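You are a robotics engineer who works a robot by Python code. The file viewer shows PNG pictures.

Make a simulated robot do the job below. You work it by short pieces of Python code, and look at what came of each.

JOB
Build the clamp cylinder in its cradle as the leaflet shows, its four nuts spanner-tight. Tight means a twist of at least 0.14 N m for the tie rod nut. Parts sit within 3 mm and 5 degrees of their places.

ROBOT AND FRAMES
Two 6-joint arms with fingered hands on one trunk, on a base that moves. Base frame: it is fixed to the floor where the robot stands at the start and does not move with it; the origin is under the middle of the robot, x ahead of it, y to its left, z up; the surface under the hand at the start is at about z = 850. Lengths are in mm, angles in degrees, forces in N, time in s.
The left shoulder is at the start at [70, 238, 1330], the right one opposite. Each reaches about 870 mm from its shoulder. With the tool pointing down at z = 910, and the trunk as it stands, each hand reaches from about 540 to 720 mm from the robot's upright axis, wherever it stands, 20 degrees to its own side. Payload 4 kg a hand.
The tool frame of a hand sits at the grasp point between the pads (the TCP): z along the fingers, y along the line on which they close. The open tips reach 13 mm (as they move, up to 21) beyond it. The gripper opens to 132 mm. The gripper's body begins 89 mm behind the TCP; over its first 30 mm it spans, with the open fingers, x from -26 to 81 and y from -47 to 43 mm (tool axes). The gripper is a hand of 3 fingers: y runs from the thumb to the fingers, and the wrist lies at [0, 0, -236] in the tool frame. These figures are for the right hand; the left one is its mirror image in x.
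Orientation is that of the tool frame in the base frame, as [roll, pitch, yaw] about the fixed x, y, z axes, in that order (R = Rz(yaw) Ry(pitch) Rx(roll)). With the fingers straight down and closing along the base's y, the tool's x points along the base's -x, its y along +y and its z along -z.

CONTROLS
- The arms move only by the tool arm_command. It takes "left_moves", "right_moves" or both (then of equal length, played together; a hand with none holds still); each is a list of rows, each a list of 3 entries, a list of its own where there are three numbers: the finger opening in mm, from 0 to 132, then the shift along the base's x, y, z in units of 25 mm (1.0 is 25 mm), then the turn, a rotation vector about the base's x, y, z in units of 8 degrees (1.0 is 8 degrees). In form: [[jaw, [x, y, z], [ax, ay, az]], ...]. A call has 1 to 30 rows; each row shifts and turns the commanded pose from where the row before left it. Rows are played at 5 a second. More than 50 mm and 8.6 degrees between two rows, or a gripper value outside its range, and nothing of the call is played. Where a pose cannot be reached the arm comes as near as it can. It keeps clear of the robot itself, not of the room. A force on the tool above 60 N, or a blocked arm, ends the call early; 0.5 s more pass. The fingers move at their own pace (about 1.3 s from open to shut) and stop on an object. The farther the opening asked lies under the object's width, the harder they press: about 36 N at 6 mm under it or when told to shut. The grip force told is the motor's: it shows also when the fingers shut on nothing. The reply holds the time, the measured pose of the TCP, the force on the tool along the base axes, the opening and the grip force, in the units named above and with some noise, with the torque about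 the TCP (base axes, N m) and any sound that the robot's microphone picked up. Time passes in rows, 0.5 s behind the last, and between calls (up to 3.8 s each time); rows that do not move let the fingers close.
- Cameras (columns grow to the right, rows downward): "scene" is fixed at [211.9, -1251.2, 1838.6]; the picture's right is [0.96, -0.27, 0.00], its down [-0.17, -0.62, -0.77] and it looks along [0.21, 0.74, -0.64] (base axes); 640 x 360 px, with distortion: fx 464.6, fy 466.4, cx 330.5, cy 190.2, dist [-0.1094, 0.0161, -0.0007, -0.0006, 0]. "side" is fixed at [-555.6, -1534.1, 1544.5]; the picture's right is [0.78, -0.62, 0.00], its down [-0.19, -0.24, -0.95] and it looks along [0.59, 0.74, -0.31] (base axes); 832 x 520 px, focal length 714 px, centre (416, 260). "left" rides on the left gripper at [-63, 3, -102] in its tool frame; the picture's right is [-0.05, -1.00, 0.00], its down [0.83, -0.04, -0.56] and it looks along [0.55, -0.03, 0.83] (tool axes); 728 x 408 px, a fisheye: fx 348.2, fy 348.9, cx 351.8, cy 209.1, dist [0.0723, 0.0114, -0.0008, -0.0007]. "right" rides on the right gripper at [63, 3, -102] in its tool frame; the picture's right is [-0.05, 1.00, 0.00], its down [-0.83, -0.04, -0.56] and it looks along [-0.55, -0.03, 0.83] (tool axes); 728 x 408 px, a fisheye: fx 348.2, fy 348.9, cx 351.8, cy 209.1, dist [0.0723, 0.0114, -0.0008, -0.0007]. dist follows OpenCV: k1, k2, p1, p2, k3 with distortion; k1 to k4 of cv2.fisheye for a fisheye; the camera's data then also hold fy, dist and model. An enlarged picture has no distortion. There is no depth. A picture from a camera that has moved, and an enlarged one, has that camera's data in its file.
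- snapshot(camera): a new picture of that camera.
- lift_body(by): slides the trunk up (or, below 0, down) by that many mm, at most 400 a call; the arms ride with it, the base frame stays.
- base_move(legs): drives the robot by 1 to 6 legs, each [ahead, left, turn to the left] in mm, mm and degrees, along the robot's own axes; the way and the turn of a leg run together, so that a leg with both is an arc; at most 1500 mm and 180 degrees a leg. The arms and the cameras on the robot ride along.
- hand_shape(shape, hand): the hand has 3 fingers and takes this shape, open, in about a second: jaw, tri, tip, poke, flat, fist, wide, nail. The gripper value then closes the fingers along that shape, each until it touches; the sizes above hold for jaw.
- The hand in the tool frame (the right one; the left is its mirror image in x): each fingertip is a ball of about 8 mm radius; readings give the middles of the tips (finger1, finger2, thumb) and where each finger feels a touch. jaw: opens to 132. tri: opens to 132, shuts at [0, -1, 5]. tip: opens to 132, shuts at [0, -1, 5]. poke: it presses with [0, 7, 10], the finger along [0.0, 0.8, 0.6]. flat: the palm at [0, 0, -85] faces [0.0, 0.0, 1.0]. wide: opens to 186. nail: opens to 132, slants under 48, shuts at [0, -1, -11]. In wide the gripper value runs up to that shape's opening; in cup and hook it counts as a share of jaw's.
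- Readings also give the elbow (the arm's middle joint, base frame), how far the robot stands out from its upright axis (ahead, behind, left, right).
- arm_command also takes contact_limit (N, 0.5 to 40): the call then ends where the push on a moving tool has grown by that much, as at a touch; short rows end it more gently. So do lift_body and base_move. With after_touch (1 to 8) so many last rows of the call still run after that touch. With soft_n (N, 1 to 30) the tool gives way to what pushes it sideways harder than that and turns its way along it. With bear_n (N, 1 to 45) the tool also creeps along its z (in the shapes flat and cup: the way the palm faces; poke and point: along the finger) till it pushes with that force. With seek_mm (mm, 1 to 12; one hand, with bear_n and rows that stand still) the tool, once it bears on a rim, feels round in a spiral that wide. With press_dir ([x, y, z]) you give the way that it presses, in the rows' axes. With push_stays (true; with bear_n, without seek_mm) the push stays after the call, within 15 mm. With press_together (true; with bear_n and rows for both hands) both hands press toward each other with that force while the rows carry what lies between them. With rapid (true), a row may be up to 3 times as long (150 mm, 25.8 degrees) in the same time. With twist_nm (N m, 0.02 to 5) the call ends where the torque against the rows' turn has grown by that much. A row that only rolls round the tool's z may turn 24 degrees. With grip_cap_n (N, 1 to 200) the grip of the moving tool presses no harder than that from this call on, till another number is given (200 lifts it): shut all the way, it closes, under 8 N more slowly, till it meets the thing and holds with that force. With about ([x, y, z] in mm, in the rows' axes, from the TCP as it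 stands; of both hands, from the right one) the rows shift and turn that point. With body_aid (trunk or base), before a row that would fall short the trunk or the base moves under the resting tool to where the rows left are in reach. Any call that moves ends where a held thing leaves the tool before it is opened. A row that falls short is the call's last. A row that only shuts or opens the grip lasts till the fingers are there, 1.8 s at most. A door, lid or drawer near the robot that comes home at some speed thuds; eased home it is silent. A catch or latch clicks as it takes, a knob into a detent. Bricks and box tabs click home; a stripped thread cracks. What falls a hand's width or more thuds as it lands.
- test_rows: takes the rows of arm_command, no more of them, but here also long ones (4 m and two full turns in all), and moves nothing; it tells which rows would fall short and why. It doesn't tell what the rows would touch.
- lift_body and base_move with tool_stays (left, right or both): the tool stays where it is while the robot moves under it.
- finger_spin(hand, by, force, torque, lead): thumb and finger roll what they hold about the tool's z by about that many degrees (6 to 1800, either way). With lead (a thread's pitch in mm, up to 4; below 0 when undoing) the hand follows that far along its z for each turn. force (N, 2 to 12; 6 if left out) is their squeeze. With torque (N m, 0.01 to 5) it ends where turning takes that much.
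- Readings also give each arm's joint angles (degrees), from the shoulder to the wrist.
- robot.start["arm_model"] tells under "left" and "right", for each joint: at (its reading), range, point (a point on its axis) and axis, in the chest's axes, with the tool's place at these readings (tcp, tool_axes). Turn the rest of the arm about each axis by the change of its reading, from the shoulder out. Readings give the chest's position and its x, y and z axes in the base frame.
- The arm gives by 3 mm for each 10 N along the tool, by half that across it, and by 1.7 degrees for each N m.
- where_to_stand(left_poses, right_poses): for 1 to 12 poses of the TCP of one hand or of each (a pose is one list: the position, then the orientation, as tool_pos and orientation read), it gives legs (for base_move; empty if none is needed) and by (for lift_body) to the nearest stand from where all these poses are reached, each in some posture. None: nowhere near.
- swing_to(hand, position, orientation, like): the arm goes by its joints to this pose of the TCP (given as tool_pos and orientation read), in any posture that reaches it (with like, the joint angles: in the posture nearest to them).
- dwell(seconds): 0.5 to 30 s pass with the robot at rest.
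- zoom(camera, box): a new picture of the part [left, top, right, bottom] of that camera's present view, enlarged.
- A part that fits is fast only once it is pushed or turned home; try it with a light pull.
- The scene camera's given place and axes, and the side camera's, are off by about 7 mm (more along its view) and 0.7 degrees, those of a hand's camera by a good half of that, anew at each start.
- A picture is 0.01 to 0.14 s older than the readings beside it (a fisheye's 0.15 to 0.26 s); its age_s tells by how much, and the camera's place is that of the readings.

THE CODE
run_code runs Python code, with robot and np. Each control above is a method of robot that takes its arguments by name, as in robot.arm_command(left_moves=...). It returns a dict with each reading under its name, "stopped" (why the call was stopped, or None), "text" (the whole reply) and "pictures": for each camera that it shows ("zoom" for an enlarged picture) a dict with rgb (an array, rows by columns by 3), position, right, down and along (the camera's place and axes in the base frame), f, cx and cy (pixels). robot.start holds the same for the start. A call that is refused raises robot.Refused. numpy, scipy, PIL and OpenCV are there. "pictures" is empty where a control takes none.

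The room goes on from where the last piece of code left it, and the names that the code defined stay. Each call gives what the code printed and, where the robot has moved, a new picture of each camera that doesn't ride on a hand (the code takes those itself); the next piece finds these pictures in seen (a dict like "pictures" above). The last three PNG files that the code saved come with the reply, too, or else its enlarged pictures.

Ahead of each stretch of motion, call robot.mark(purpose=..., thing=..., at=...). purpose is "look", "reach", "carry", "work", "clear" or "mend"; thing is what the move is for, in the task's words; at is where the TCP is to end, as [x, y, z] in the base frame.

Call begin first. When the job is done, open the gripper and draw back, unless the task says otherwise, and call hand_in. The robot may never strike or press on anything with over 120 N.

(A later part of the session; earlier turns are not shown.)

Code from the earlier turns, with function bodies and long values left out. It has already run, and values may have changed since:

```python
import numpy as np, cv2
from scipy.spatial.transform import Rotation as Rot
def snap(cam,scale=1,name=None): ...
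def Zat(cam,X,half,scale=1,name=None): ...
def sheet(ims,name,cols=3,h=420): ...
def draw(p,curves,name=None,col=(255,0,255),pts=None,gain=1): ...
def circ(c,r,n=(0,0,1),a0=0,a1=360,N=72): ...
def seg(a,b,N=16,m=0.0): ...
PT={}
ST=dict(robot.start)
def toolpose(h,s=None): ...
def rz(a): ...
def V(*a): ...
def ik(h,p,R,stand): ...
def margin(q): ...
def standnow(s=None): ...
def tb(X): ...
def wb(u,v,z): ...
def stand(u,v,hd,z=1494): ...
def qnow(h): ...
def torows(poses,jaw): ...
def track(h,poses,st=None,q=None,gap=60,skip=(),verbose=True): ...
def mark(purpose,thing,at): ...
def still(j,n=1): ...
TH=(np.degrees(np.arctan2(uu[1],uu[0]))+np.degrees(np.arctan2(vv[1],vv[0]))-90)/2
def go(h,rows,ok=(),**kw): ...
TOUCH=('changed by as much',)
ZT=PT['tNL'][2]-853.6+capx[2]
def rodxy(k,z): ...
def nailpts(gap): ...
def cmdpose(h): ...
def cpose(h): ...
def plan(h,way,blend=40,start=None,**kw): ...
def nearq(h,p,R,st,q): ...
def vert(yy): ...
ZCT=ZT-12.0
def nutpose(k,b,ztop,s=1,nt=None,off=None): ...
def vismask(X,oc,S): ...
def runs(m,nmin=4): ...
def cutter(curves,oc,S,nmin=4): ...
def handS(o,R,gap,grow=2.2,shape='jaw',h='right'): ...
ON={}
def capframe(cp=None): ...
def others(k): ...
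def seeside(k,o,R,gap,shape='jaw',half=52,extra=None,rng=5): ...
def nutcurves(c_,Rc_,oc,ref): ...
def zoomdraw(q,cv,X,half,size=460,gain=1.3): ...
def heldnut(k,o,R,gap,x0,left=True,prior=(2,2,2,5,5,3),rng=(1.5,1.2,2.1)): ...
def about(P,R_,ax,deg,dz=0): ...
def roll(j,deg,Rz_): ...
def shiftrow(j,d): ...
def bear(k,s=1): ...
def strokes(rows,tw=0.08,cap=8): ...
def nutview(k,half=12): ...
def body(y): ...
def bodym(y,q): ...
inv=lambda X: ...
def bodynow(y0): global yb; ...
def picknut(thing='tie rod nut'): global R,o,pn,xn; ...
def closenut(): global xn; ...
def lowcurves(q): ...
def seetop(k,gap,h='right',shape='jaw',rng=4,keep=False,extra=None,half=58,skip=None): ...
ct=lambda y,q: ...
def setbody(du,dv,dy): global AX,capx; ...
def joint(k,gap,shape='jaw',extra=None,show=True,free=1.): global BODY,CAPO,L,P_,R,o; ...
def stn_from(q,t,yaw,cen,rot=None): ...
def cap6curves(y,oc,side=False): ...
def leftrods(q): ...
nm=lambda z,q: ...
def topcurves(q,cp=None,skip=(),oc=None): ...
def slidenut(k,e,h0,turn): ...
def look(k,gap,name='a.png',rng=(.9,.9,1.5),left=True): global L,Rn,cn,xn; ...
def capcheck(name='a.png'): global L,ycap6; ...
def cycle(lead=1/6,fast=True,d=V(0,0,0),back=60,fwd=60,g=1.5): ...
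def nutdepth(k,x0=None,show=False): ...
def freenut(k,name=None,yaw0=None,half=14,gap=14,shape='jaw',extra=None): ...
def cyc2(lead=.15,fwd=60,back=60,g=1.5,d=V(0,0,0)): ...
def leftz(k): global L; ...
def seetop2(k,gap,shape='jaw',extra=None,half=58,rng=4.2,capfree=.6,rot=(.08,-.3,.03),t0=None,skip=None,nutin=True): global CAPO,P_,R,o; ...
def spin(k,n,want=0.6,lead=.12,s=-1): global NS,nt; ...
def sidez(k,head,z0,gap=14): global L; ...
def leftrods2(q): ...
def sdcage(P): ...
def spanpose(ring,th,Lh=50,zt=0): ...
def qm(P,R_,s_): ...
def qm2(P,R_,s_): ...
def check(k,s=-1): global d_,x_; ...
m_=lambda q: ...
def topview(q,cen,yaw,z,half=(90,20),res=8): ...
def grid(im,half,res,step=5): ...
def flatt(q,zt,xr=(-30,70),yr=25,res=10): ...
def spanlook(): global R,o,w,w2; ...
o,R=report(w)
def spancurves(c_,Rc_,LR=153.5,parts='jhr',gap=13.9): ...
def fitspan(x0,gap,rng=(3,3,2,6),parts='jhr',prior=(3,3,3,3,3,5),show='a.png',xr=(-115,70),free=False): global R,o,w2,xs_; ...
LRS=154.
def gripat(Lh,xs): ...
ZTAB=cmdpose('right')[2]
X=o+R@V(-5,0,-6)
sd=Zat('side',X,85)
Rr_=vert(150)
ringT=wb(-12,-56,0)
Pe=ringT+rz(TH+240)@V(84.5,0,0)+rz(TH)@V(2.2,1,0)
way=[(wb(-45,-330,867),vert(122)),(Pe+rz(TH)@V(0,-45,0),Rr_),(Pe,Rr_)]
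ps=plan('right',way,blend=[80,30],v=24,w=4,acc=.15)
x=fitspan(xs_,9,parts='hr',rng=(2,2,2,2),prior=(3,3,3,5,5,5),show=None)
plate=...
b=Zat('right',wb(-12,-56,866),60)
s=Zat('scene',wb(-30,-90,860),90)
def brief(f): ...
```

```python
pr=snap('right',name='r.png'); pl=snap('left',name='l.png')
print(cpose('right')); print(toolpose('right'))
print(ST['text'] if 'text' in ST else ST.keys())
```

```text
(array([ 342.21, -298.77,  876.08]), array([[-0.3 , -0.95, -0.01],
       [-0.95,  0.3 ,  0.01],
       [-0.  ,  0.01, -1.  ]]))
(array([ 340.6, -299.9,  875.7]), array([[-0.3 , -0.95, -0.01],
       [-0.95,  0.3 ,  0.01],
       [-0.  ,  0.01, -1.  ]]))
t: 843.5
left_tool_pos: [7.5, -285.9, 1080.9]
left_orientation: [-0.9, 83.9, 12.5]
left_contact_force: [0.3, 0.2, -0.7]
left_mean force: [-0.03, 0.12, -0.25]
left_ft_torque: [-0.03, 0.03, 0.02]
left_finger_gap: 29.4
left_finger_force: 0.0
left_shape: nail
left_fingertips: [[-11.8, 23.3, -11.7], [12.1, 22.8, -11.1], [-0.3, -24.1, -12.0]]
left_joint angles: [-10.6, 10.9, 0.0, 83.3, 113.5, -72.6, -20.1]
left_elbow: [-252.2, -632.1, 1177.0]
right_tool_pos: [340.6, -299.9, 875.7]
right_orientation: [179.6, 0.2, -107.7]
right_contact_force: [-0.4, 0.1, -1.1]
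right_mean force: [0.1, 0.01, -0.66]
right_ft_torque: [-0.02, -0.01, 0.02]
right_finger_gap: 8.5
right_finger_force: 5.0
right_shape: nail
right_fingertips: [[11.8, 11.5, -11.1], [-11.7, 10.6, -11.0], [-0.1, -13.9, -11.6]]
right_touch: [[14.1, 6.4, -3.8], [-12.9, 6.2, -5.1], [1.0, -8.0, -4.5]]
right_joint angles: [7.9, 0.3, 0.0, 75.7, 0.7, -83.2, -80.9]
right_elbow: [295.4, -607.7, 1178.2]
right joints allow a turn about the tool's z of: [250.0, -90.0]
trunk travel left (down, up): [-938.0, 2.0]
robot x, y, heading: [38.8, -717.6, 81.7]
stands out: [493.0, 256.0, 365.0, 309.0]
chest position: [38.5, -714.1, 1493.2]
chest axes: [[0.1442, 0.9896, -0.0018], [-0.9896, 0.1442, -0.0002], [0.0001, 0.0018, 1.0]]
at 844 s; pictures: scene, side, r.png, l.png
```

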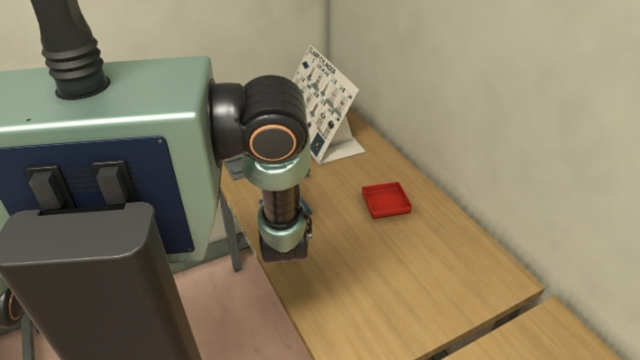

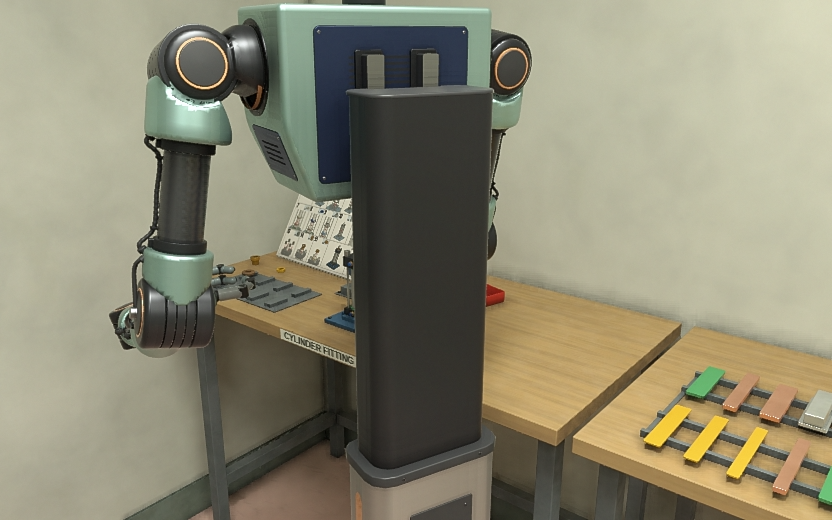

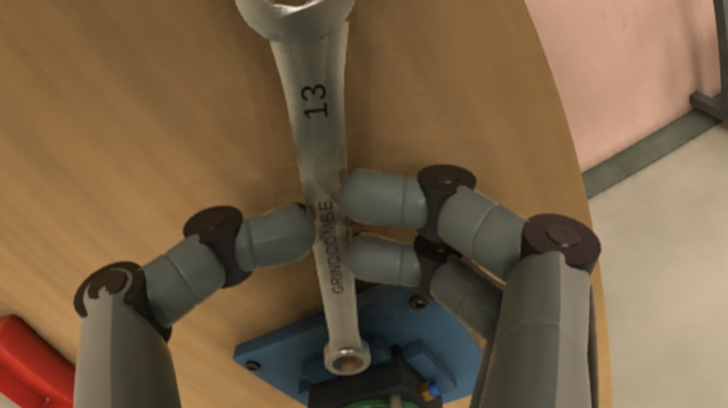

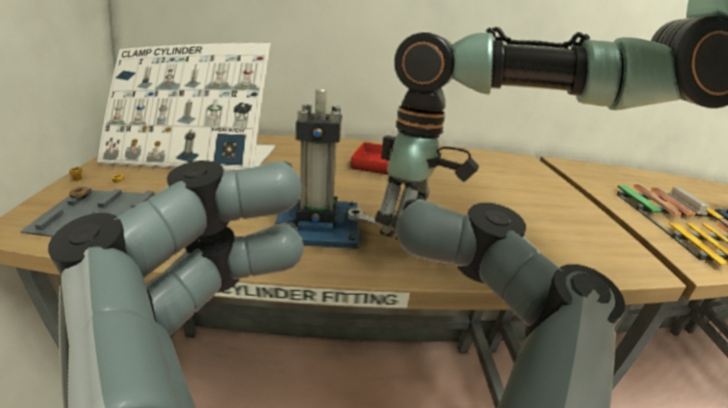

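```python
cv=spancurves(V(0,0,0),np.eye(3),LRS)
print(type(cv),len(cv))
for c in cv:
    P=c[0] if isinstance(c,(tuple,list)) else c
    P=np.asarray(P); print(P.shape,P.min(0).round(1),P.max(0).round(1))
fitspan(xs_,8.5)
o,R=toolpose('right')
Rs=Rot.from_rotvec(xs_[3:],degrees=True).as_matrix()
for nm,p in (('open',V(0,0,0)),('ring',V(-LRS,0,0))):
    t=xs_[:3]+Rs@p; X=o+R@t; print(nm,t.round(1),tb(X))
print(nailpts(8.5))
```

```text
25.     9.3    1.3] [-30.   10.4   1.3]
(60, 3) [-125.    -5.     1.3] [-30.   -3.9   1.3]
(40, 3) [-161.4   -4.7   -1.8] [-146.6   10.1   -1.8]
(40, 3) [-164.7   -8.    -1.2] [-143.3   13.4   -1.2]
  spanner in tool [ 69.91  -6.19  -3.7    3.21  -0.83  -0.9  154.  ] med 0.65
open [69.9 -6.2 -3.7] [ -83.41 -192.81  879.12]
ring [-84.1  -3.7  -5.9] [ -8.09 -58.51 881.84]
[[ 12.    12.25 -11.     8.1 ]
 [ 12.    15.68 -12.42   8.17]
 [ 12.    19.12 -13.83   8.23]
 [ 12.    22.55 -15.25   8.3 ]
 [ 12.    25.98 -16.67   8.37]
 [ 12.    29.42 -18.08   8.43]
 [ 12.    32.85 -19.5    8.5 ]
 [ 12.    36.2  -24.58   8.67]
 [ 12.    39.55 -29.67   8.83]
 [ 12.    42.9  -34.75   9.  ]
 [ 12.    46.25 -39.83   9.17]
 [ 12.    49.6  -44.92   9.33]
 [ 12.    52.95 -50.     9.5 ]
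 [  3.5   40.55 -19.5    1.  ]
 [  3.5   39.52 -15.65   1.  ]
 [  3.5   36.7  -12.83   1.  ]
 [  3.5   32.85 -11.8    1.  ]
 [  3.5   29.   -12.83   1.  ]
 [  3.5   26.18 -15.65   1.  ]
 [  3.5   25.15 -19.5    1.  ]
 [  3.5   26.18 -23.35   1.  ]
 [  3.5   29.   -26.17   1.  ]
 [  3.5   32.85 -27.2    1.  ]
 [  3.5   36.7  -26.17   1.  ]
 [  3.5   39.52 -23.35   1.  ]
 [  8.    40.55 -19.5    1.  ]
 [  8.    39.52 -15.65   1.  ]
 [  8.    36.7  -12.83   1.  ]
 [  8.    32.85 -11.8    1.  ]
 [  8.    29.   -12.83   1.  ]
 [  8.    26.18 -15.65   1.  ]
 [  8.    25.15 -19.5    1.  ]
 [  8.    26.18 -23.35   1.  ]
 [  8.    29.   -26.17   1.  ]
 [  8.    32.85 -27.2    1.  ]
 [  8.    36.7  -26.17   1.  ]
 [  8.    39.52 -23.35   1.  ]
 [ 12.    40.55 -19.5    1.  ]
 [ 12.    39.52 -15.65   1.  ]
 [ 12.    36.7  -12.83   1.  ]
 [ 12.    32.85 -11.8    1.  ]
 [ 12.    29.   -12.83   1.  ]
 [ 12.    26.18 -15.65   1.  ]
 [ 12.    25.15 -19.5    1.  ]
 [ 12.    26.18 -23.35   1.  ]
 [ 12.    29.   -26.17   1.  ]
 [ 12.    32.85 -27.2    1.  ]
 [ 12.    36.7  -26.17   1.  ]
 [ 12.    39.52 -23.35   1.  ]
 [ 16.    40.55 -19.5    1.  ]
 [ 16.    39.52 -15.65   1.  ]
 [ 16.    36.7  -12.83   1.  ]
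 [ 16.    32.85 -11.8    1.  ]
 [ 16.    29.   -12.83   1.  ]
 [ 16.    26.18 -15.65   1.  ]
 [ 16.    25.15 -19.5    1.  ]
 [ 16.    26.18 -23.35   1.  ]
 [ 16.    29.   -26.17   1.  ]
 [ 16.    32.85 -27.2    1.  ]
 [ 16.    36.7  -26.17   1.  ]
 [ 16.    39.52 -23.35   1.  ]
 [ 20.5   40.55 -19.5    1.  ]
 [ 20.5   39.52 -15.65   1.  ]
 [ 20.5   36.7  -12.83   1.  ]
 [ 20.5   32.85 -11.8    1.  ]
 [ 20.5   29.   -12.83   1.  ]
 [ 20.5   26.18 -15.65   1.  ]
 [ 20.5   25.15 -19.5    1.  ]
 [ 20.5   26.18 -23.35   1.  ]
 [ 20.5   29.   -26.17   1.  ]
 [ 20.5   32.85 -27.2    1.  ]
 [ 20.5   36.7  -26.17   1.  ]
 [ 20.5   39.52 -23.35   1.  ]
 [  7.5    8.25  -3.3    0.7 ]
 [  7.5   12.25  -3.3    0.7 ]
 [  7.5   16.25  -3.3    0.7 ]
 [ 12.     8.25  -3.3    0.7 ]
 [ 12.    12.25  -3.3    0.7 ]
 [ 12.    16.25  -3.3    0.7 ]
 [ 16.5    8.25  -3.3    0.7 ]
 [ 16.5   12.25  -3.3    0.7 ]
 [ 16.5   16.25  -3.3    0.7 ]
 [-12.    12.25 -11.     8.1 ]
 [-12.    15.68 -12.42   8.17]
 [-12.    19.12 -13.83   8.23]
 [-12.    22.55 -15.25   8.3 ]
 [-12.    25.98 -16.67   8.37]
 [-12.    29.42 -18.08   8.43]
 [-12.    32.85 -19.5    8.5 ]
 [-12.    36.2  -24.58   8.67]
 [-12.    39.55 -29.67   8.83]
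 [-12.    42.9  -34.75   9.  ]
 [-12.    46.25 -39.83   9.17]
 [-12.    49.6  -44.92   9.33]
 [-12.    52.95 -50.     9.5 ]
 [-20.5   40.55 -19.5    1.  ]
 [-20.5   39.52 -15.65   1.  ]
 [-20.5   36.7  -12.83   1.  ]
 [-20.5   32.85 -11.8    1.  ]
 [-20.5   29.   -12.83   1.  ]
 [-20.5   26.18 -15.65   1.  ]
 [-20.5   25.15 -19.5    1.  ]
 [-20.5   26.18 -23.35   1.  ]
 [-20.5   29.   -26.17   1.  ]
 [-20.5   32.85 -27.2    1.  ]
 [-20.5   36.7  -26.17   1.  ]
 [-20.5   39.52 -23.35   1.  ]
 [-16.    40.55 -19.5    1.  ]
 [-16.    39.52 -15.65   1.  ]
 [-16.    36.7  -12.83   1.  ]
 [-16.    32.85 -11.8    1.  ]
 [-16.    29.   -12.83   1.  ]
 [-16.    26.18 -15.65   1.  ]
 [-16.    25.15 -19.5    1.  ]
 [-16.    26.18 -23.35   1.  ]
 [-16.    29.   -26.17   1.  ]
 [-16.    32.85 -27.2    1.  ]
 [-16.    36.7  -26.17   1.  ]
 [-16.    39.52 -23.35   1.  ]
 [-12.    40.55 -19.5    1.  ]
 [-12.    39.52 -15.65   1.  ]
 [-12.    36.7  -12.83   1.  ]
 [-12.    32.85 -11.8    1.  ]
 [-12.    29.   -12.83   1.  ]
 [-12.    26.18 -15.65   1.  ]
 [-12.    25.15 -19.5    1.  ]
 [-12.    26.18 -23.35   1.  ]
 [-12.    29.   -26.17   1.  ]
 [-12.    32.85 -27.2    1.  ]
 [-12.    36.7  -26.17   1.  ]
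 [-12.    39.52 -23.35   1.  ]
 [ -8.    40.55 -19.5    1.  ]
 [ -8.    39.52 -15.65   1.  ]
 [ -8.    36.7  -12.83   1.  ]
 [ -8.    32.85 -11.8    1.  ]
 [ -8.    29.   -12.83   1.  ]
 [ -8.    26.18 -15.65   1.  ]
 [ -8.    25.15 -19.5    1.  ]
 [ -8.    26.18 -23.35   1.  ]
 [ -8.    29.   -26.17   1.  ]
 [ -8.    32.85 -27.2    1.  ]
 [ -8.    36.7  -26.17   1.  ]
 [ -8.    39.52 -23.35   1.  ]
 [ -3.5   40.55 -19.5    1.  ]
 [ -3.5   39.52 -15.65   1.  ]
 [ -3.5   36.7  -12.83   1.  ]
 [ -3.5   32.85 -11.8    1.  ]
 [ -3.5   29.   -12.83   1.  ]
 [ -3.5   26.18 -15.65   1.  ]
 [ -3.5   25.15 -19.5    1.  ]
 [ -3.5   26.18 -23.35   1.  ]
 [ -3.5   29.   -26.17   1.  ]
 [ -3.5   32.85 -27.2    1.  ]
 [ -3.5   36.7  -26.17   1.  ]
 [ -3.5   39.52 -23.35   1.  ]
 [-16.5    8.25  -3.3    0.7 ]
 [-16.5   12.25  -3.3    0.7 ]
 [-16.5   16.25  -3.3    0.7 ]
 [-12.     8.25  -3.3    0.7 ]
 [-12.    12.25  -3.3    0.7 ]
 [-12.    16.25  -3.3    0.7 ]
 [ -7.5    8.25  -3.3    0.7 ]
 [ -7.5   12.25  -3.3    0.7 ]
 [ -7.5   16.25  -3.3    0.7 ]
 [  0.   -13.75 -11.     8.1 ]
 [  0.   -17.18 -12.42   8.17]
 [  0.   -20.62 -13.83   8.23]
 [  0.   -24.05 -15.25   8.3 ]
 [  0.   -27.48 -16.67   8.37]
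 [  0.   -30.92 -18.08   8.43]
 [  0.   -34.35 -19.5    8.5 ]
 [  0.   -37.6  -24.58   8.67]
 [  0.   -40.85 -29.67   8.83]
 [  0.   -44.1  -34.75   9.  ]
 [  0.   -47.35 -39.83   9.17]
 [  0.   -50.6  -44.92   9.33]
 [  0.   -53.85 -50.     9.5 ]
 [ -9.77 -42.05 -19.5    1.  ]
 [ -9.77 -41.02 -15.65   1.  ]
 [ -9.77 -38.2  -12.83   1.  ]
 [ -9.77 -34.35 -11.8    1.  ]
 [ -9.77 -30.5  -12.83   1.  ]
 [ -9.77 -27.68 -15.65   1.  ]
 [ -9.77 -26.65 -19.5    1.  ]
 [ -9.77 -27.68 -23.35   1.  ]
 [ -9.77 -30.5  -26.17   1.  ]
 [ -9.77 -34.35 -27.2    1.  ]
 [ -9.77 -38.2  -26.17   1.  ]
 [ -9.77 -41.02 -23.35   1.  ]
 [ -4.6  -42.05 -19.5    1.  ]
 [ -4.6  -41.02 -15.65   1.  ]
 [ -4.6  -38.2  -12.83   1.  ]
 [ -4.6  -34.35 -11.8    1.  ]
 [ -4.6  -30.5  -12.83   1.  ]
 [ -4.6  -27.68 -15.65   1.  ]
 [ -4.6  -26.65 -19.5    1.  ]
 [ -4.6  -27.68 -23.35   1.  ]
 [ -4.6  -30.5  -26.17   1.  ]
 [ -4.6  -34.35 -27.2    1.  ]
 [ -4.6  -38.2  -26.17   1.  ]
 [ -4.6  -41.02 -23.35   1.  ]
 [  0.   -42.05 -19.5    1.  ]
 [  0.   -41.02 -15.65   1.  ]
 [  0.   -38.2  -12.83   1.  ]
 [  0.   -34.35 -11.8    1.  ]
 [  0.   -30.5  -12.83   1.  ]
 [  0.   -27.68 -15.65   1.  ]
 [  0.   -26.65 -19.5    1.  ]
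 [  0.   -27.68 -23.35   1.  ]
 [  0.   -30.5  -26.17   1.  ]
 [  0.   -34.35 -27.2    1.  ]
 [  0.   -38.2  -26.17   1.  ]
 [  0.   -41.02 -23.35   1.  ]
 [  4.6  -42.05 -19.5    1.  ]
 [  4.6  -41.02 -15.65   1.  ]
 [  4.6  -38.2  -12.83   1.  ]
 [  4.6  -34.35 -11.8    1.  ]
 [  4.6  -30.5  -12.83   1.  ]
 [  4.6  -27.68 -15.65   1.  ]
 [  4.6  -26.65 -19.5    1.  ]
 [  4.6  -27.68 -23.35   1.  ]
 [  4.6  -30.5  -26.17   1.  ]
 [  4.6  -34.35 -27.2    1.  ]
 [  4.6  -38.2  -26.17   1.  ]
 [  4.6  -41.02 -23.35   1.  ]
 [  9.77 -42.05 -19.5    1.  ]
 [  9.77 -41.02 -15.65   1.  ]
 [  9.77 -38.2  -12.83   1.  ]
 [  9.77 -34.35 -11.8    1.  ]
 [  9.77 -30.5  -12.83   1.  ]
 [  9.77 -27.68 -15.65   1.  ]
 [  9.77 -26.65 -19.5    1.  ]
 [  9.77 -27.68 -23.35   1.  ]
 [  9.77 -30.5  -26.17   1.  ]
 [  9.77 -34.35 -27.2    1.  ]
 [  9.77 -38.2  -26.17   1.  ]
 [  9.77 -41.02 -23.35   1.  ]
 [ -4.5   -9.75  -3.3    0.7 ]
 [ -4.5  -13.75  -3.3    0.7 ]
 [ -4.5  -17.75  -3.3    0.7 ]
 [  0.    -9.75  -3.3    0.7 ]
 [  0.   -13.75  -3.3    0.7 ]
 [  0.   -17.75  -3.3    0.7 ]
 [  4.5   -9.75  -3.3    0.7 ]
 [  4.5  -13.75  -3.3    0.7 ]
 [  4.5  -17.75  -3.3    0.7 ]]
at 844 s; pictures: a.png
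```

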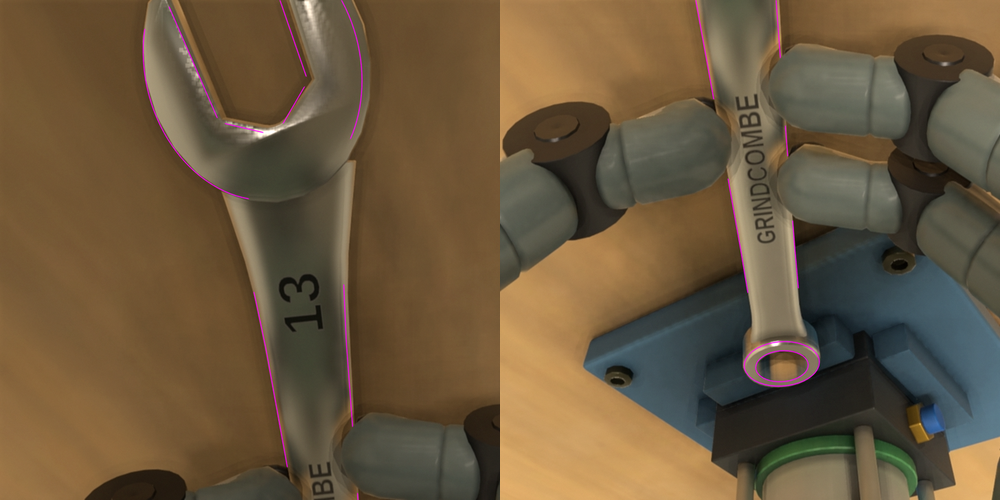

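```python
p0,R0=cpose('right')
R0=vert(150)
def ry(a): return Rot.from_rotvec([0,a,0],degrees=True).as_matrix()
p1=p0+V(0,0,-16.5); R1=R0@ry(-3.2)
mark('mend','spanner',p1)
rows=torows(plan('right',[(p1,R1)],v=5,w=2,acc=0.5),0)+still(0,2)
print(len(rows),TOUCH)
r=go('right',rows,ok=TOUCH,contact_limit=1.5,grip_cap_n=5)
print(ST['stopped'],ST['right_tool_pos'],ST['right_mean force'] if 'right_mean force' in ST else ST['right_contact_force'],ST['right_finger_gap'],ST.get('right_touch'))
fitspan(xs_,8.5)
o,R=toolpose('right')
Rs=Rot.from_rotvec(xs_[3:],degrees=True).as_matrix()
for nm,p in (('open',V(0,0,0)),('ring',V(-LRS,0,0))):
    t=xs_[:3]+Rs@p; X=o+R@t; print(nm,t.round(1),tb(X))
q=Zat('left',wb(-35,-100,870),75,name='l.png')
```

```text
7 ('changed by as much',)
t=845.1 right tb=[ -50.63 -127.86  858.3 ] pos=[343.2, -297.9, 858.3] ori=[180.0, 3.0, -107.6] F=[1.0, -0.3, 0.1] T=[0.02, -0.01, -0.03] gap=8.5 grip=5.3 q=[  7.   0.  74.  -0. -78. -81.]
   stopped: None | left_mean force: [0.09, -0.02, 0.19] | right_mean force: [-0.21, 0.59, -0.58] | right_touch: [[15.7, 5.7, -4.2], [-12.4, 6.5, -4.1], [0.7, -8.5, -5.0]] | right joints allow a turn about the tool's z of: [250.0, -90.0]
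None [343.2, -297.9, 858.3] [-0.21, 0.59, -0.58] 8.5 [[15.7, 5.7, -4.2], [-12.4, 6.5, -4.1], [0.7, -8.5, -5.0]]
  spanner in tool [ 70.06  -5.31  -6.56   1.22   0.18  -0.5  154.  ] med 0.75
open [70.1 -5.3 -6.6] [ -81.31 -191.35  861.18]
ring [-83.9  -4.   -6. ] [ -5.31 -57.62 868.73]
at 845 s; pictures: scene, side, a.png, l.png
```

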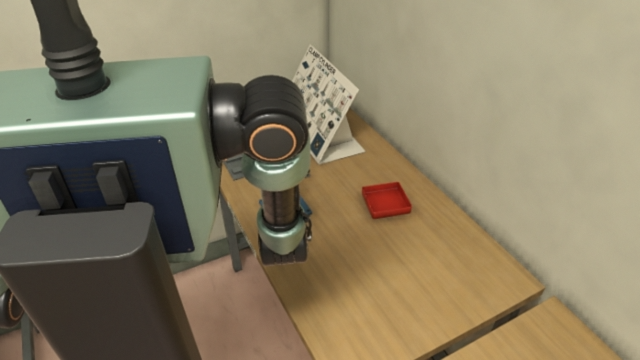

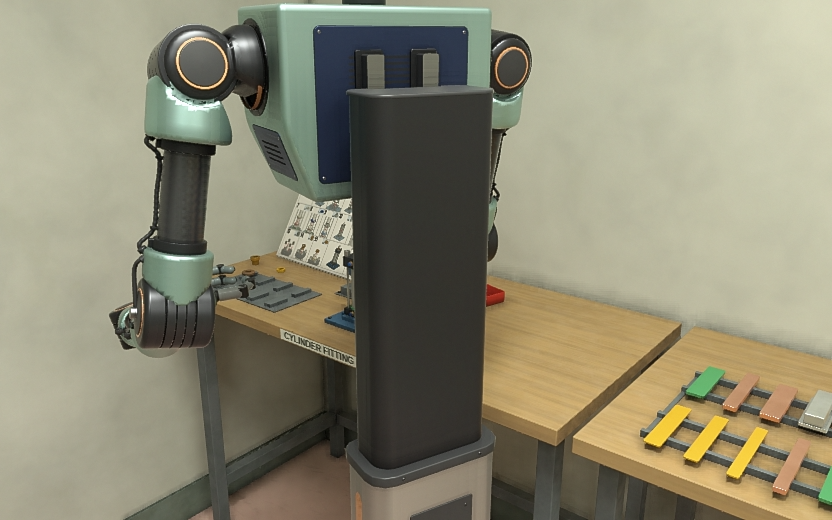

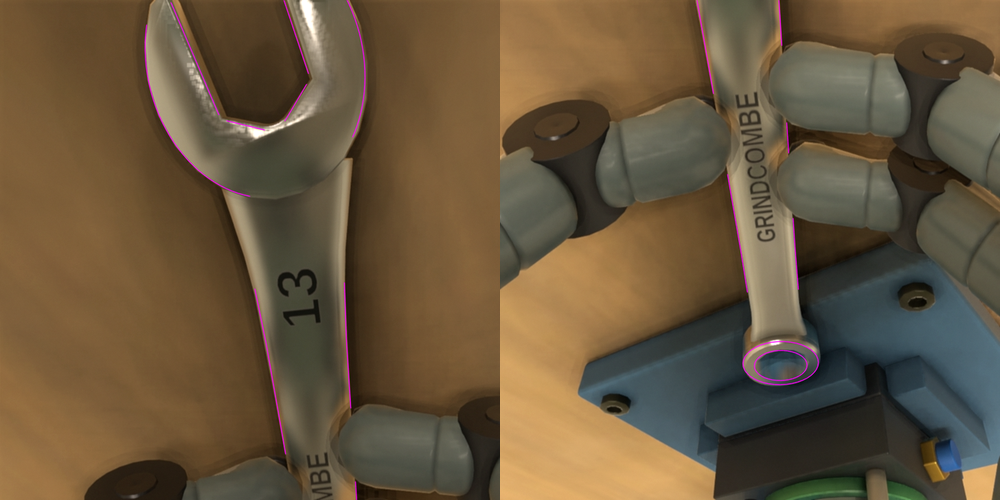

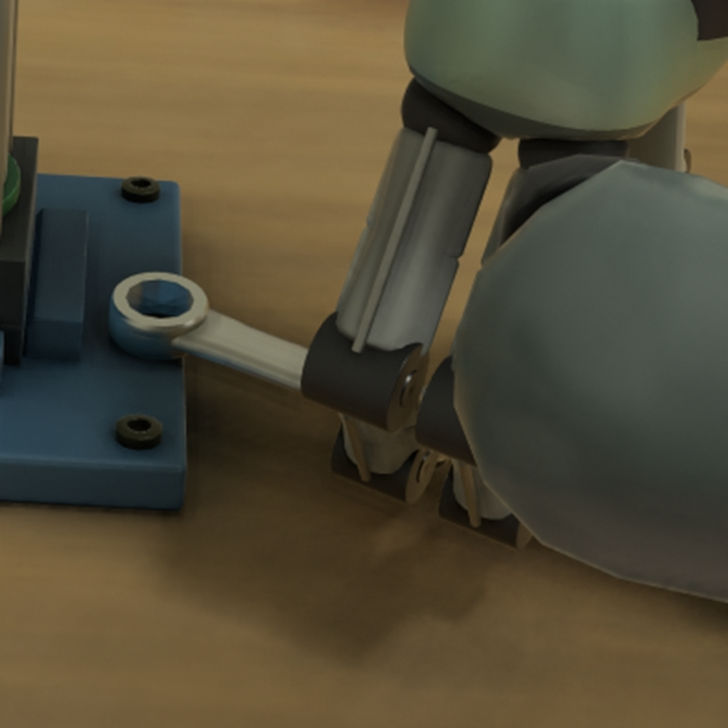

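```python
p0,Rn=cpose('right')
p1=p0+V(0,0,-2.8); R1=vert(150)@ry(-4.8)
rows=torows(plan('right',[(p1,R1)],start=(p0,R0@ry(-3.2)),v=1.5,w=1,acc=0.5),0)+still(0,1)
rows+=still(14,1)+still(26,2)
r=go('right',rows,ok=TOUCH,contact_limit=2.5)
print(ST['text'].split('\n')[-3:])
fitspan(xs_+np.r_[0,0,1,0,0,0],26)
o,R=toolpose('right')
Rs=Rot.from_rotvec(xs_[3:],degrees=True).as_matrix()
for nm,p in (('open',V(0,0,0)),('ring',V(-LRS,0,0))):
    t=xs_[:3]+Rs@p; X=o+R@t; print(nm,t.round(1),tb(X))
print(ST['right_fingertips'])
q=Zat('left',wb(-35,-100,870),75,name='l.png')
```

```text
t=847.7 right tb=[ -51.59 -128.47  857.  ] pos=[342.4, -298.7, 857.0] ori=[180.0, 4.6, -107.5] F=[-0.6, -0.6, 0.4] T=[0.02, 0.04, -0.01] gap=25.0 grip=0.1 q=[  6.   0.  74.  -1. -76. -81.]
   stopped: None | left_mean force: [-0.14, -0.15, 0.12] | right_mean force: [-0.07, -0.09, -0.21] | right joints allow a turn about the tool's z of: [250.0, -90.0]
['stands out: [486.0, 256.0, 365.0, 314.0]', 'chest position: [38.4, -714.4, 1493.3]', 'chest axes: [[0.1442, 0.9895, -0.0016], [-0.9896, 0.1442, -0.0002], [0.0, 0.0016, 1.0]]']
  spanner in tool [ 69.68  -5.22  -5.66  -4.31   0.05  -0.21 154.  ] med 0.53
open [69.7 -5.2 -5.7] [ -82.03 -191.62  857.05]
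ring [-84.3  -4.7  -5.5] [ -5.75 -58.4  869.29]
[[11.9, 20.2, -11.6], [-12.0, 20.9, -10.7], [-0.5, -22.4, -12.3]]
at 848 s; pictures: scene, side, a.png, l.png
```

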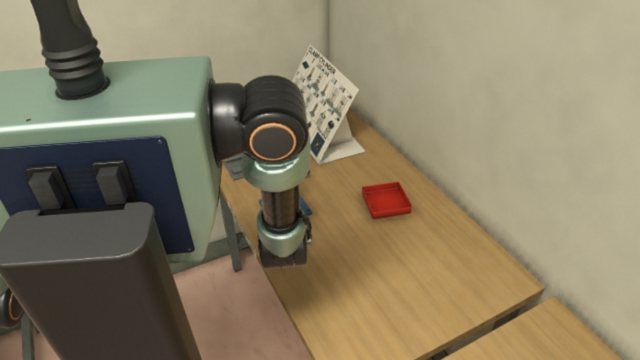

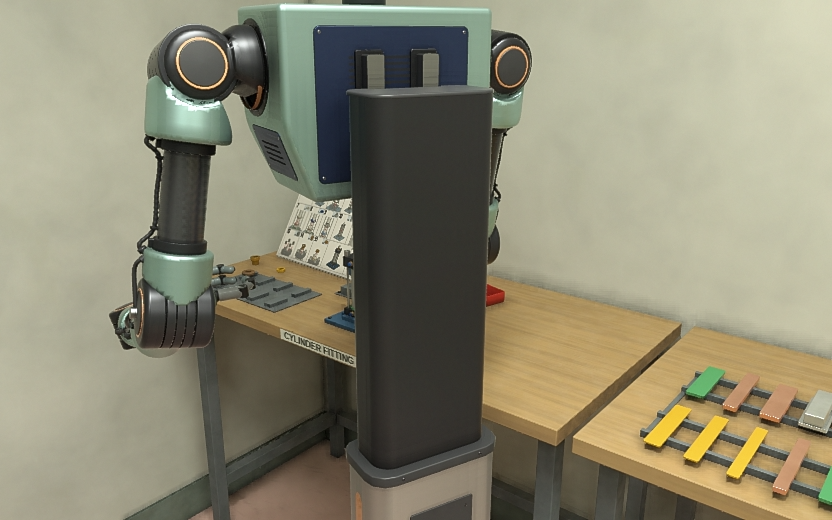

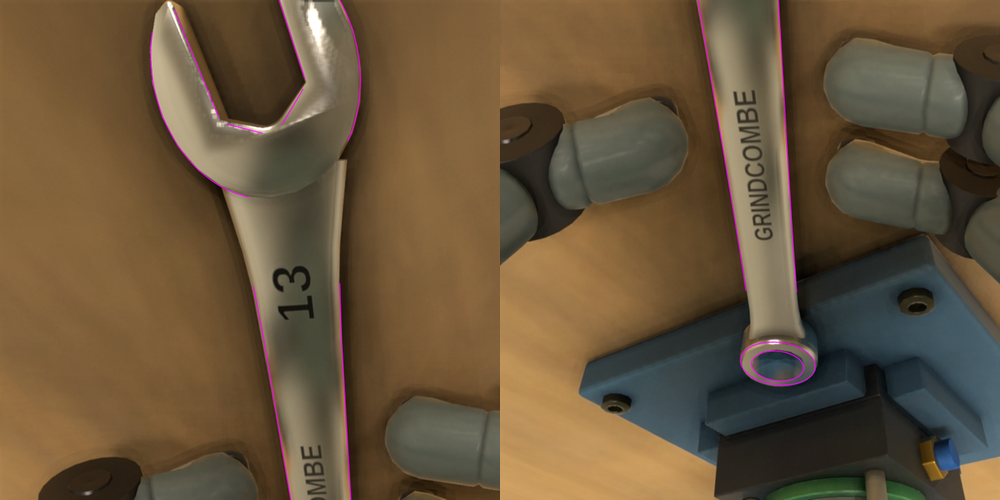

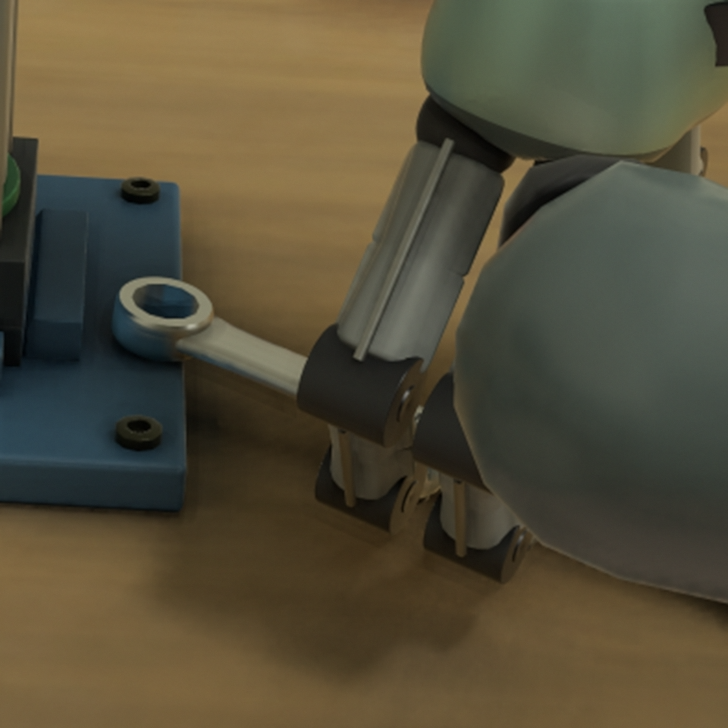

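```python
def rxx(a): return Rot.from_rotvec([a,0,0],degrees=True).as_matrix()
p0,Rn=cpose('right'); print(p0,tb(p0))
Rv=vert(150)
R1=Rv@ry(-0.5)@rxx(-1.5)
p1=p0+Rv@V(15.2,-1.3,0); p1[2]=p0[2]-5.0
mark('reach','spanner',p1-V(0,0,3))
rows=torows(plan('right',[(p1,R1)],start=(p0,vert(150)@ry(-4.8)),v=6,w=2,acc=0.5),26)
rows+=[shiftrow(26,V(0,0,-0.8)) for i in range(8)]
r=go('right',rows,ok=TOUCH,contact_limit=1.8)
print(cpose('right')[0])
fitspan(np.r_[54,-4,-9,0,-4,0],26)
print(ST['right_fingertips'],ST.get('right_touch'))
q=Zat('left',wb(-45,-120,865),60,name='l.png')
```

```text
[ 341.5  -298.52  856.82] [ -52.43 -128.09  856.82]
t=850.6 right tb=[ -58.09 -141.16  846.1 ] pos=[338.8, -312.5, 846.1] ori=[178.9, 0.4, -107.2] F=[0.2, 0.8, 0.6] T=[0.06, 0.0, 0.0] gap=25.3 grip=0.0 q=[  6.   1.  72.   2. -78. -82.]
   stopped: stopped in row 12 (right hand): the force on the tool changed by as much as was asked; the commanded pose now lies on the row's line, as far along as the tool got | right_touch: [-, -, [0.0, -21.7, -3.5]] | right joints allow a turn about the tool's z of: [250.0, -90.0] | stopped in row 12 (right hand): the force on the tool changed by as much as was asked; the commanded pose now lies on the row's line, as far along as the tool got
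[ 338.37 -313.56  847.35]
  spanner in tool [ 55.4   -3.38  -8.92  -0.81  -4.52   0.04 154.  ] med 0.68
[[11.9, 20.2, -11.6], [-12.0, 20.9, -10.7], [-0.5, -22.4, -12.3]] [None, None, [0.0, -21.7, -3.5]]
at 851 s; pictures: scene, side, a.png, l.png
```

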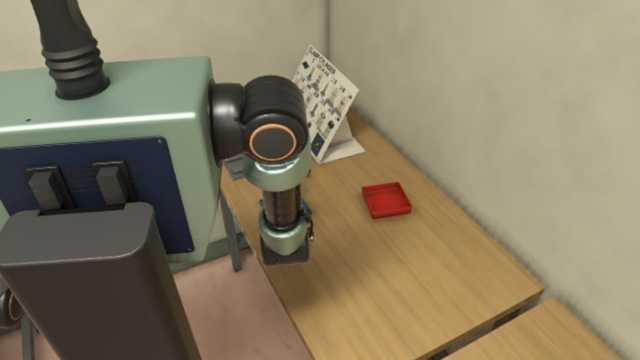

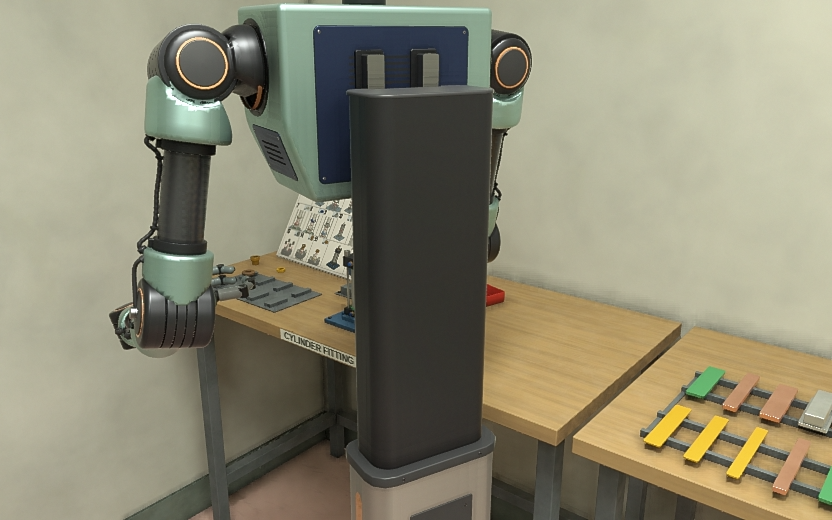

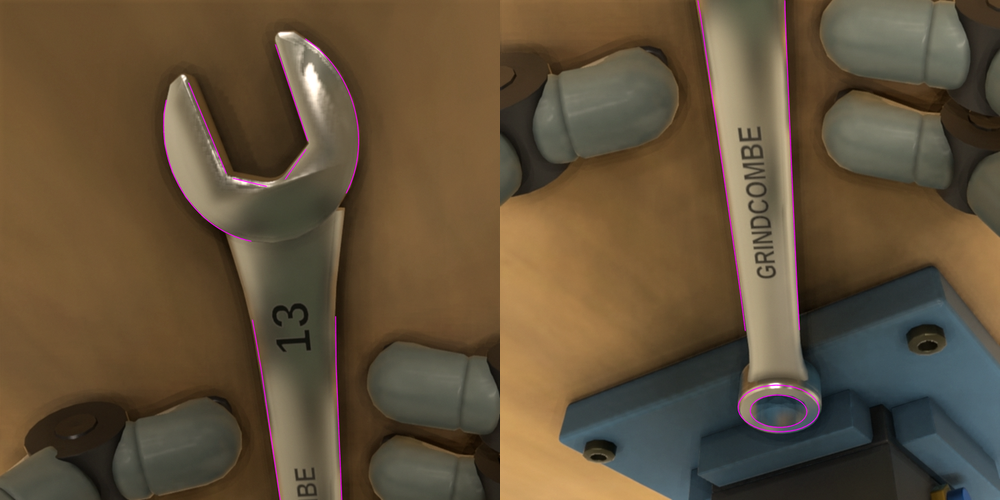

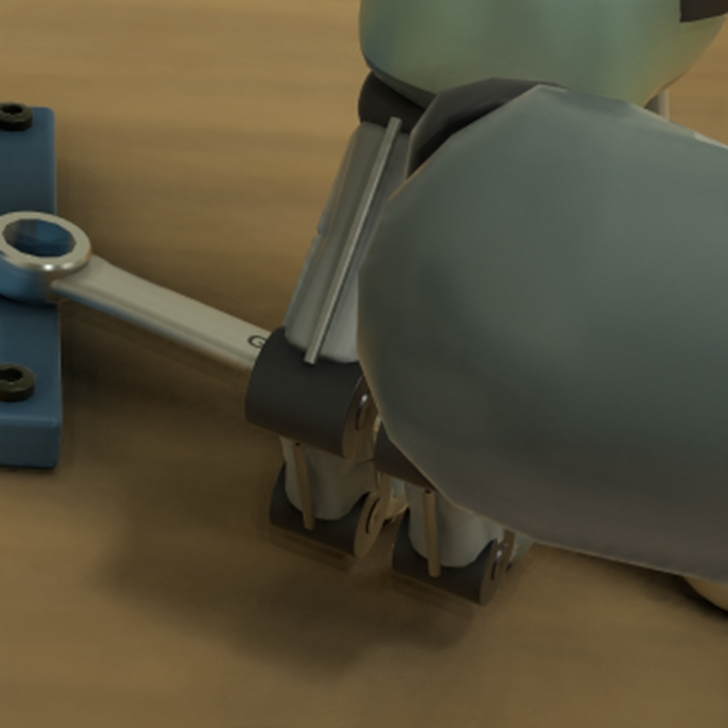

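```python
r=go('right',still(26,1)+still(0,3),ok=TOUCH,bear_n=3,grip_cap_n=10)
print(ST['right_fingertips'],ST.get('right_touch'))
fitspan(xs_,ST['right_finger_gap'])
print(cpose('right')[0])
```

```text
t=852.4 right tb=[ -57.9  -141.21  846.  ] pos=[339.0, -312.5, 846.0] ori=[178.9, 0.4, -107.2] F=[0.7, 0.0, 3.4] T=[-0.04, -0.03, -0.01] gap=10.3 grip=10.1 q=[  7.   1.  72.   2. -78. -82.]
   stopped: None | left_mean force: [0.03, -0.29, 0.25] | right_mean force: [0.3, 0.07, 1.37] | right_touch: [[12.7, 6.4, -9.5], [-11.0, 6.5, -10.7], [0.4, -9.1, -11.0]] | right joints allow a turn about the tool's z of: [250.0, -90.0]
[[12.3, 12.2, -11.3], [-12.2, 11.9, -11.3], [0.0, -14.9, -12.9]] [[12.7, 6.4, -9.5], [-11.0, 6.5, -10.7], [0.4, -9.1, -11.0]]
  spanner in tool [ 55.27  -4.91 -10.03  -0.22  -4.52  -0.3  154.  ] med 0.64
[ 338.75 -312.06  844.78]
at 852 s; pictures: scene, side, a.png
```

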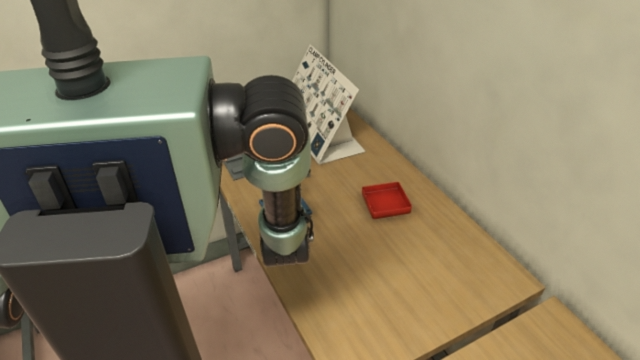

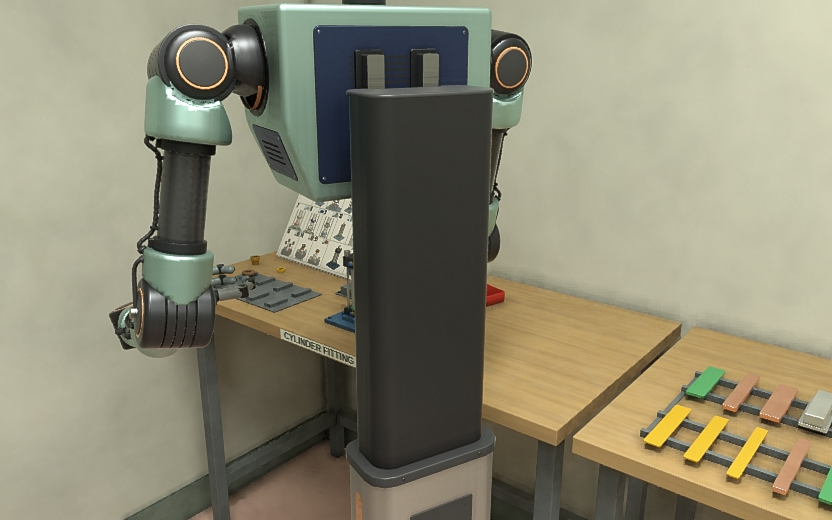

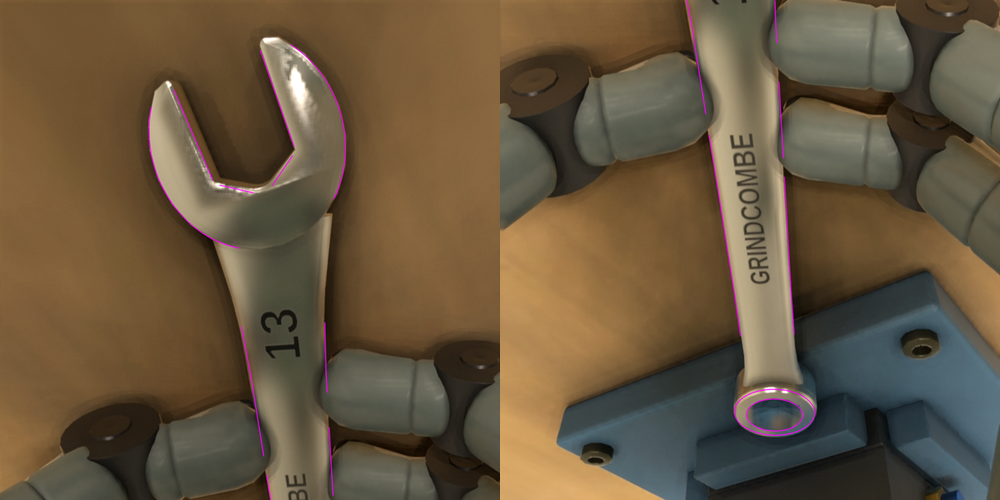

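```python
p0,Rn=cpose('right')
mark('carry','spanner',p0+V(0,0,26))
Rs=Rot.from_rotvec(xs_[3:],degrees=True).as_matrix()
R0=vert(150)@ry(-0.5)@rxx(-1.5)
R1=vert(150)@Rs.T
rows=torows(plan('right',[(p0+V(0,0,12),R0),(p0+V(0,0,28),R1)],start=(p0,R0),blend=8,v=8,w=2,acc=0.5),0)+still(0,2)
r=go('right',rows,grip_cap_n=10)
print(ST['right_fingertips'],ST.get('right_touch'))
fitspan(xs_,ST['right_finger_gap'])
```

```text
t=854.1 right tb=[ -58.57 -141.47  871.3 ] pos=[338.4, -312.9, 871.3] ori=[-179.8, -4.4, -107.7] F=[0.2, -1.4, -1.2] T=[-0.02, 0.0, 0.02] gap=9.7 grip=9.6 q=[  9.   0.  73.   1. -86. -81.]
   stopped: None | left_mean force: [0.28, 0.14, -0.07] | right_mean force: [0.21, -0.42, -0.35] | right_touch: [[11.9, 6.3, -10.8], [-11.3, 5.9, -11.1], [1.2, -8.6, -11.9]] | right joints allow a turn about the tool's z of: [250.0, -90.0]
[[12.3, 12.2, -11.3], [-12.2, 11.9, -11.3], [-0.5, -14.9, -12.3]] [[11.9, 6.3, -10.8], [-11.3, 5.9, -11.1], [1.2, -8.6, -11.9]]
  spanner in tool [ 55.42  -4.69 -10.94  -0.7   -2.87  -0.25 154.  ] med 0.65
at 854 s; pictures: scene, side, a.png
```

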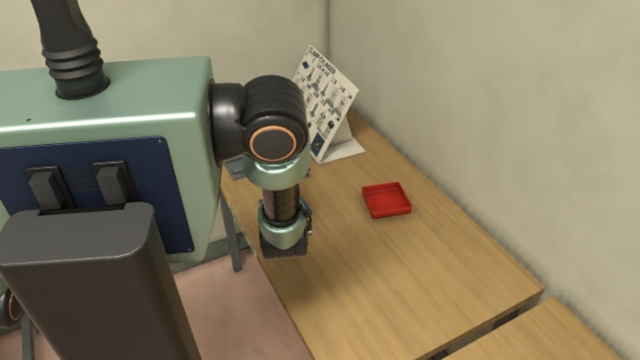

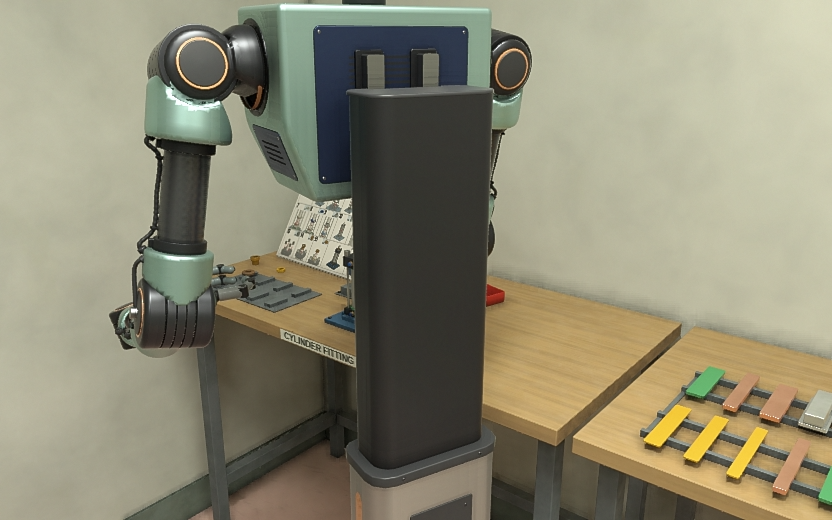

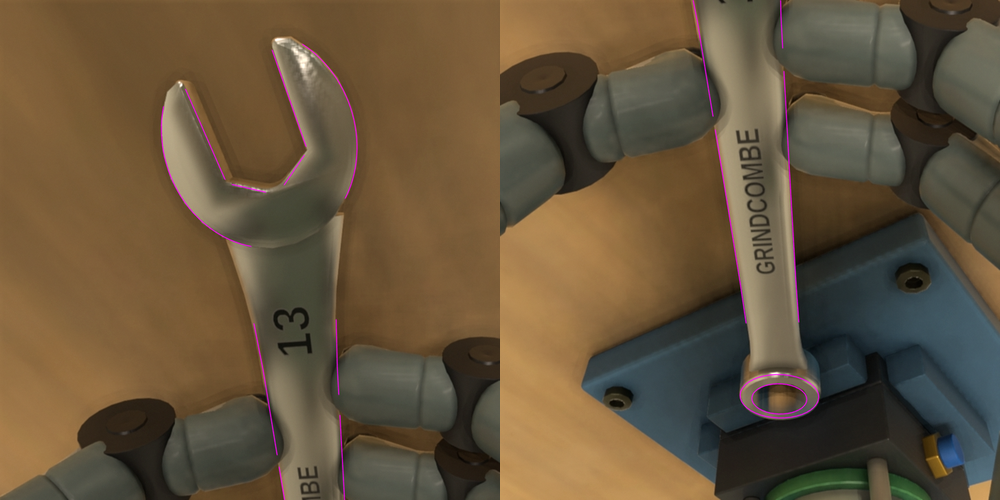

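```python
def sptool(C,th,xs=None):
    xs=xs_ if xs is None else xs
    Rs=Rot.from_rotvec(xs[3:],degrees=True).as_matrix()
    Rt=vert(th+90)@Rs.T
    return np.asarray(C,float)-Rt@xs[:3],Rt
st=standnow(); print(st, qnow('right'))
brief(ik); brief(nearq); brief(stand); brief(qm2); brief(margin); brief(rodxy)
print(ON,ZCT,ZT)
print(ik('right',*sptool(V(*rodxy('FR',1038)[:2],1038),-45),st))
```

```text
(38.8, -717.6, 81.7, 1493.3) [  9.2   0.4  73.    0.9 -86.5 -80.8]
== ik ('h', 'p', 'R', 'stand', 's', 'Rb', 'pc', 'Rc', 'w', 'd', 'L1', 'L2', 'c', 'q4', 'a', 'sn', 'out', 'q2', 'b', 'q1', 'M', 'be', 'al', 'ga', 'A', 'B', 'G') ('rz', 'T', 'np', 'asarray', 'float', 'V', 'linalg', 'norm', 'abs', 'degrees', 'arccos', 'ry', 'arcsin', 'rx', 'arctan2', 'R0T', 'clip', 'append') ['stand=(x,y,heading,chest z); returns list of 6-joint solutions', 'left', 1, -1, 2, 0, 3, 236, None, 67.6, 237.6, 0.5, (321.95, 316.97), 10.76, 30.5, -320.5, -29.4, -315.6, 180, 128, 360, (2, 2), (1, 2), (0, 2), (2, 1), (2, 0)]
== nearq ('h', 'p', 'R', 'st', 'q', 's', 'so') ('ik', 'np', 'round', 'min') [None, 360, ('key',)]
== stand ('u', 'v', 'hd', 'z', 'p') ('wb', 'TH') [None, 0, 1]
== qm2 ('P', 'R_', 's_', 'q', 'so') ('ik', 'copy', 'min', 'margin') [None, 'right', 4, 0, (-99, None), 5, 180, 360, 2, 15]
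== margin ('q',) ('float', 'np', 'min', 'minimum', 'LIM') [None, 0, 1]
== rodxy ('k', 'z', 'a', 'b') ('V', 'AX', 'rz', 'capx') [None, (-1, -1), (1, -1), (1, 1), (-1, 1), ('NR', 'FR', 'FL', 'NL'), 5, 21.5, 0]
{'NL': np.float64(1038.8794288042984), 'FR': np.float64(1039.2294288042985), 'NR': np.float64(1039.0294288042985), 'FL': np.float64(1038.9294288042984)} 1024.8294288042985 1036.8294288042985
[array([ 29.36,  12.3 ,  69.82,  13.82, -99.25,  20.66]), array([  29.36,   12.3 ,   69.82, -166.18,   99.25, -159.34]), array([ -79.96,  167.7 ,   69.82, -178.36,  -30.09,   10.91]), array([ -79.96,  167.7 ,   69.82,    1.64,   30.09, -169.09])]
at 854 s; pictures: none, as the robot has not moved
```

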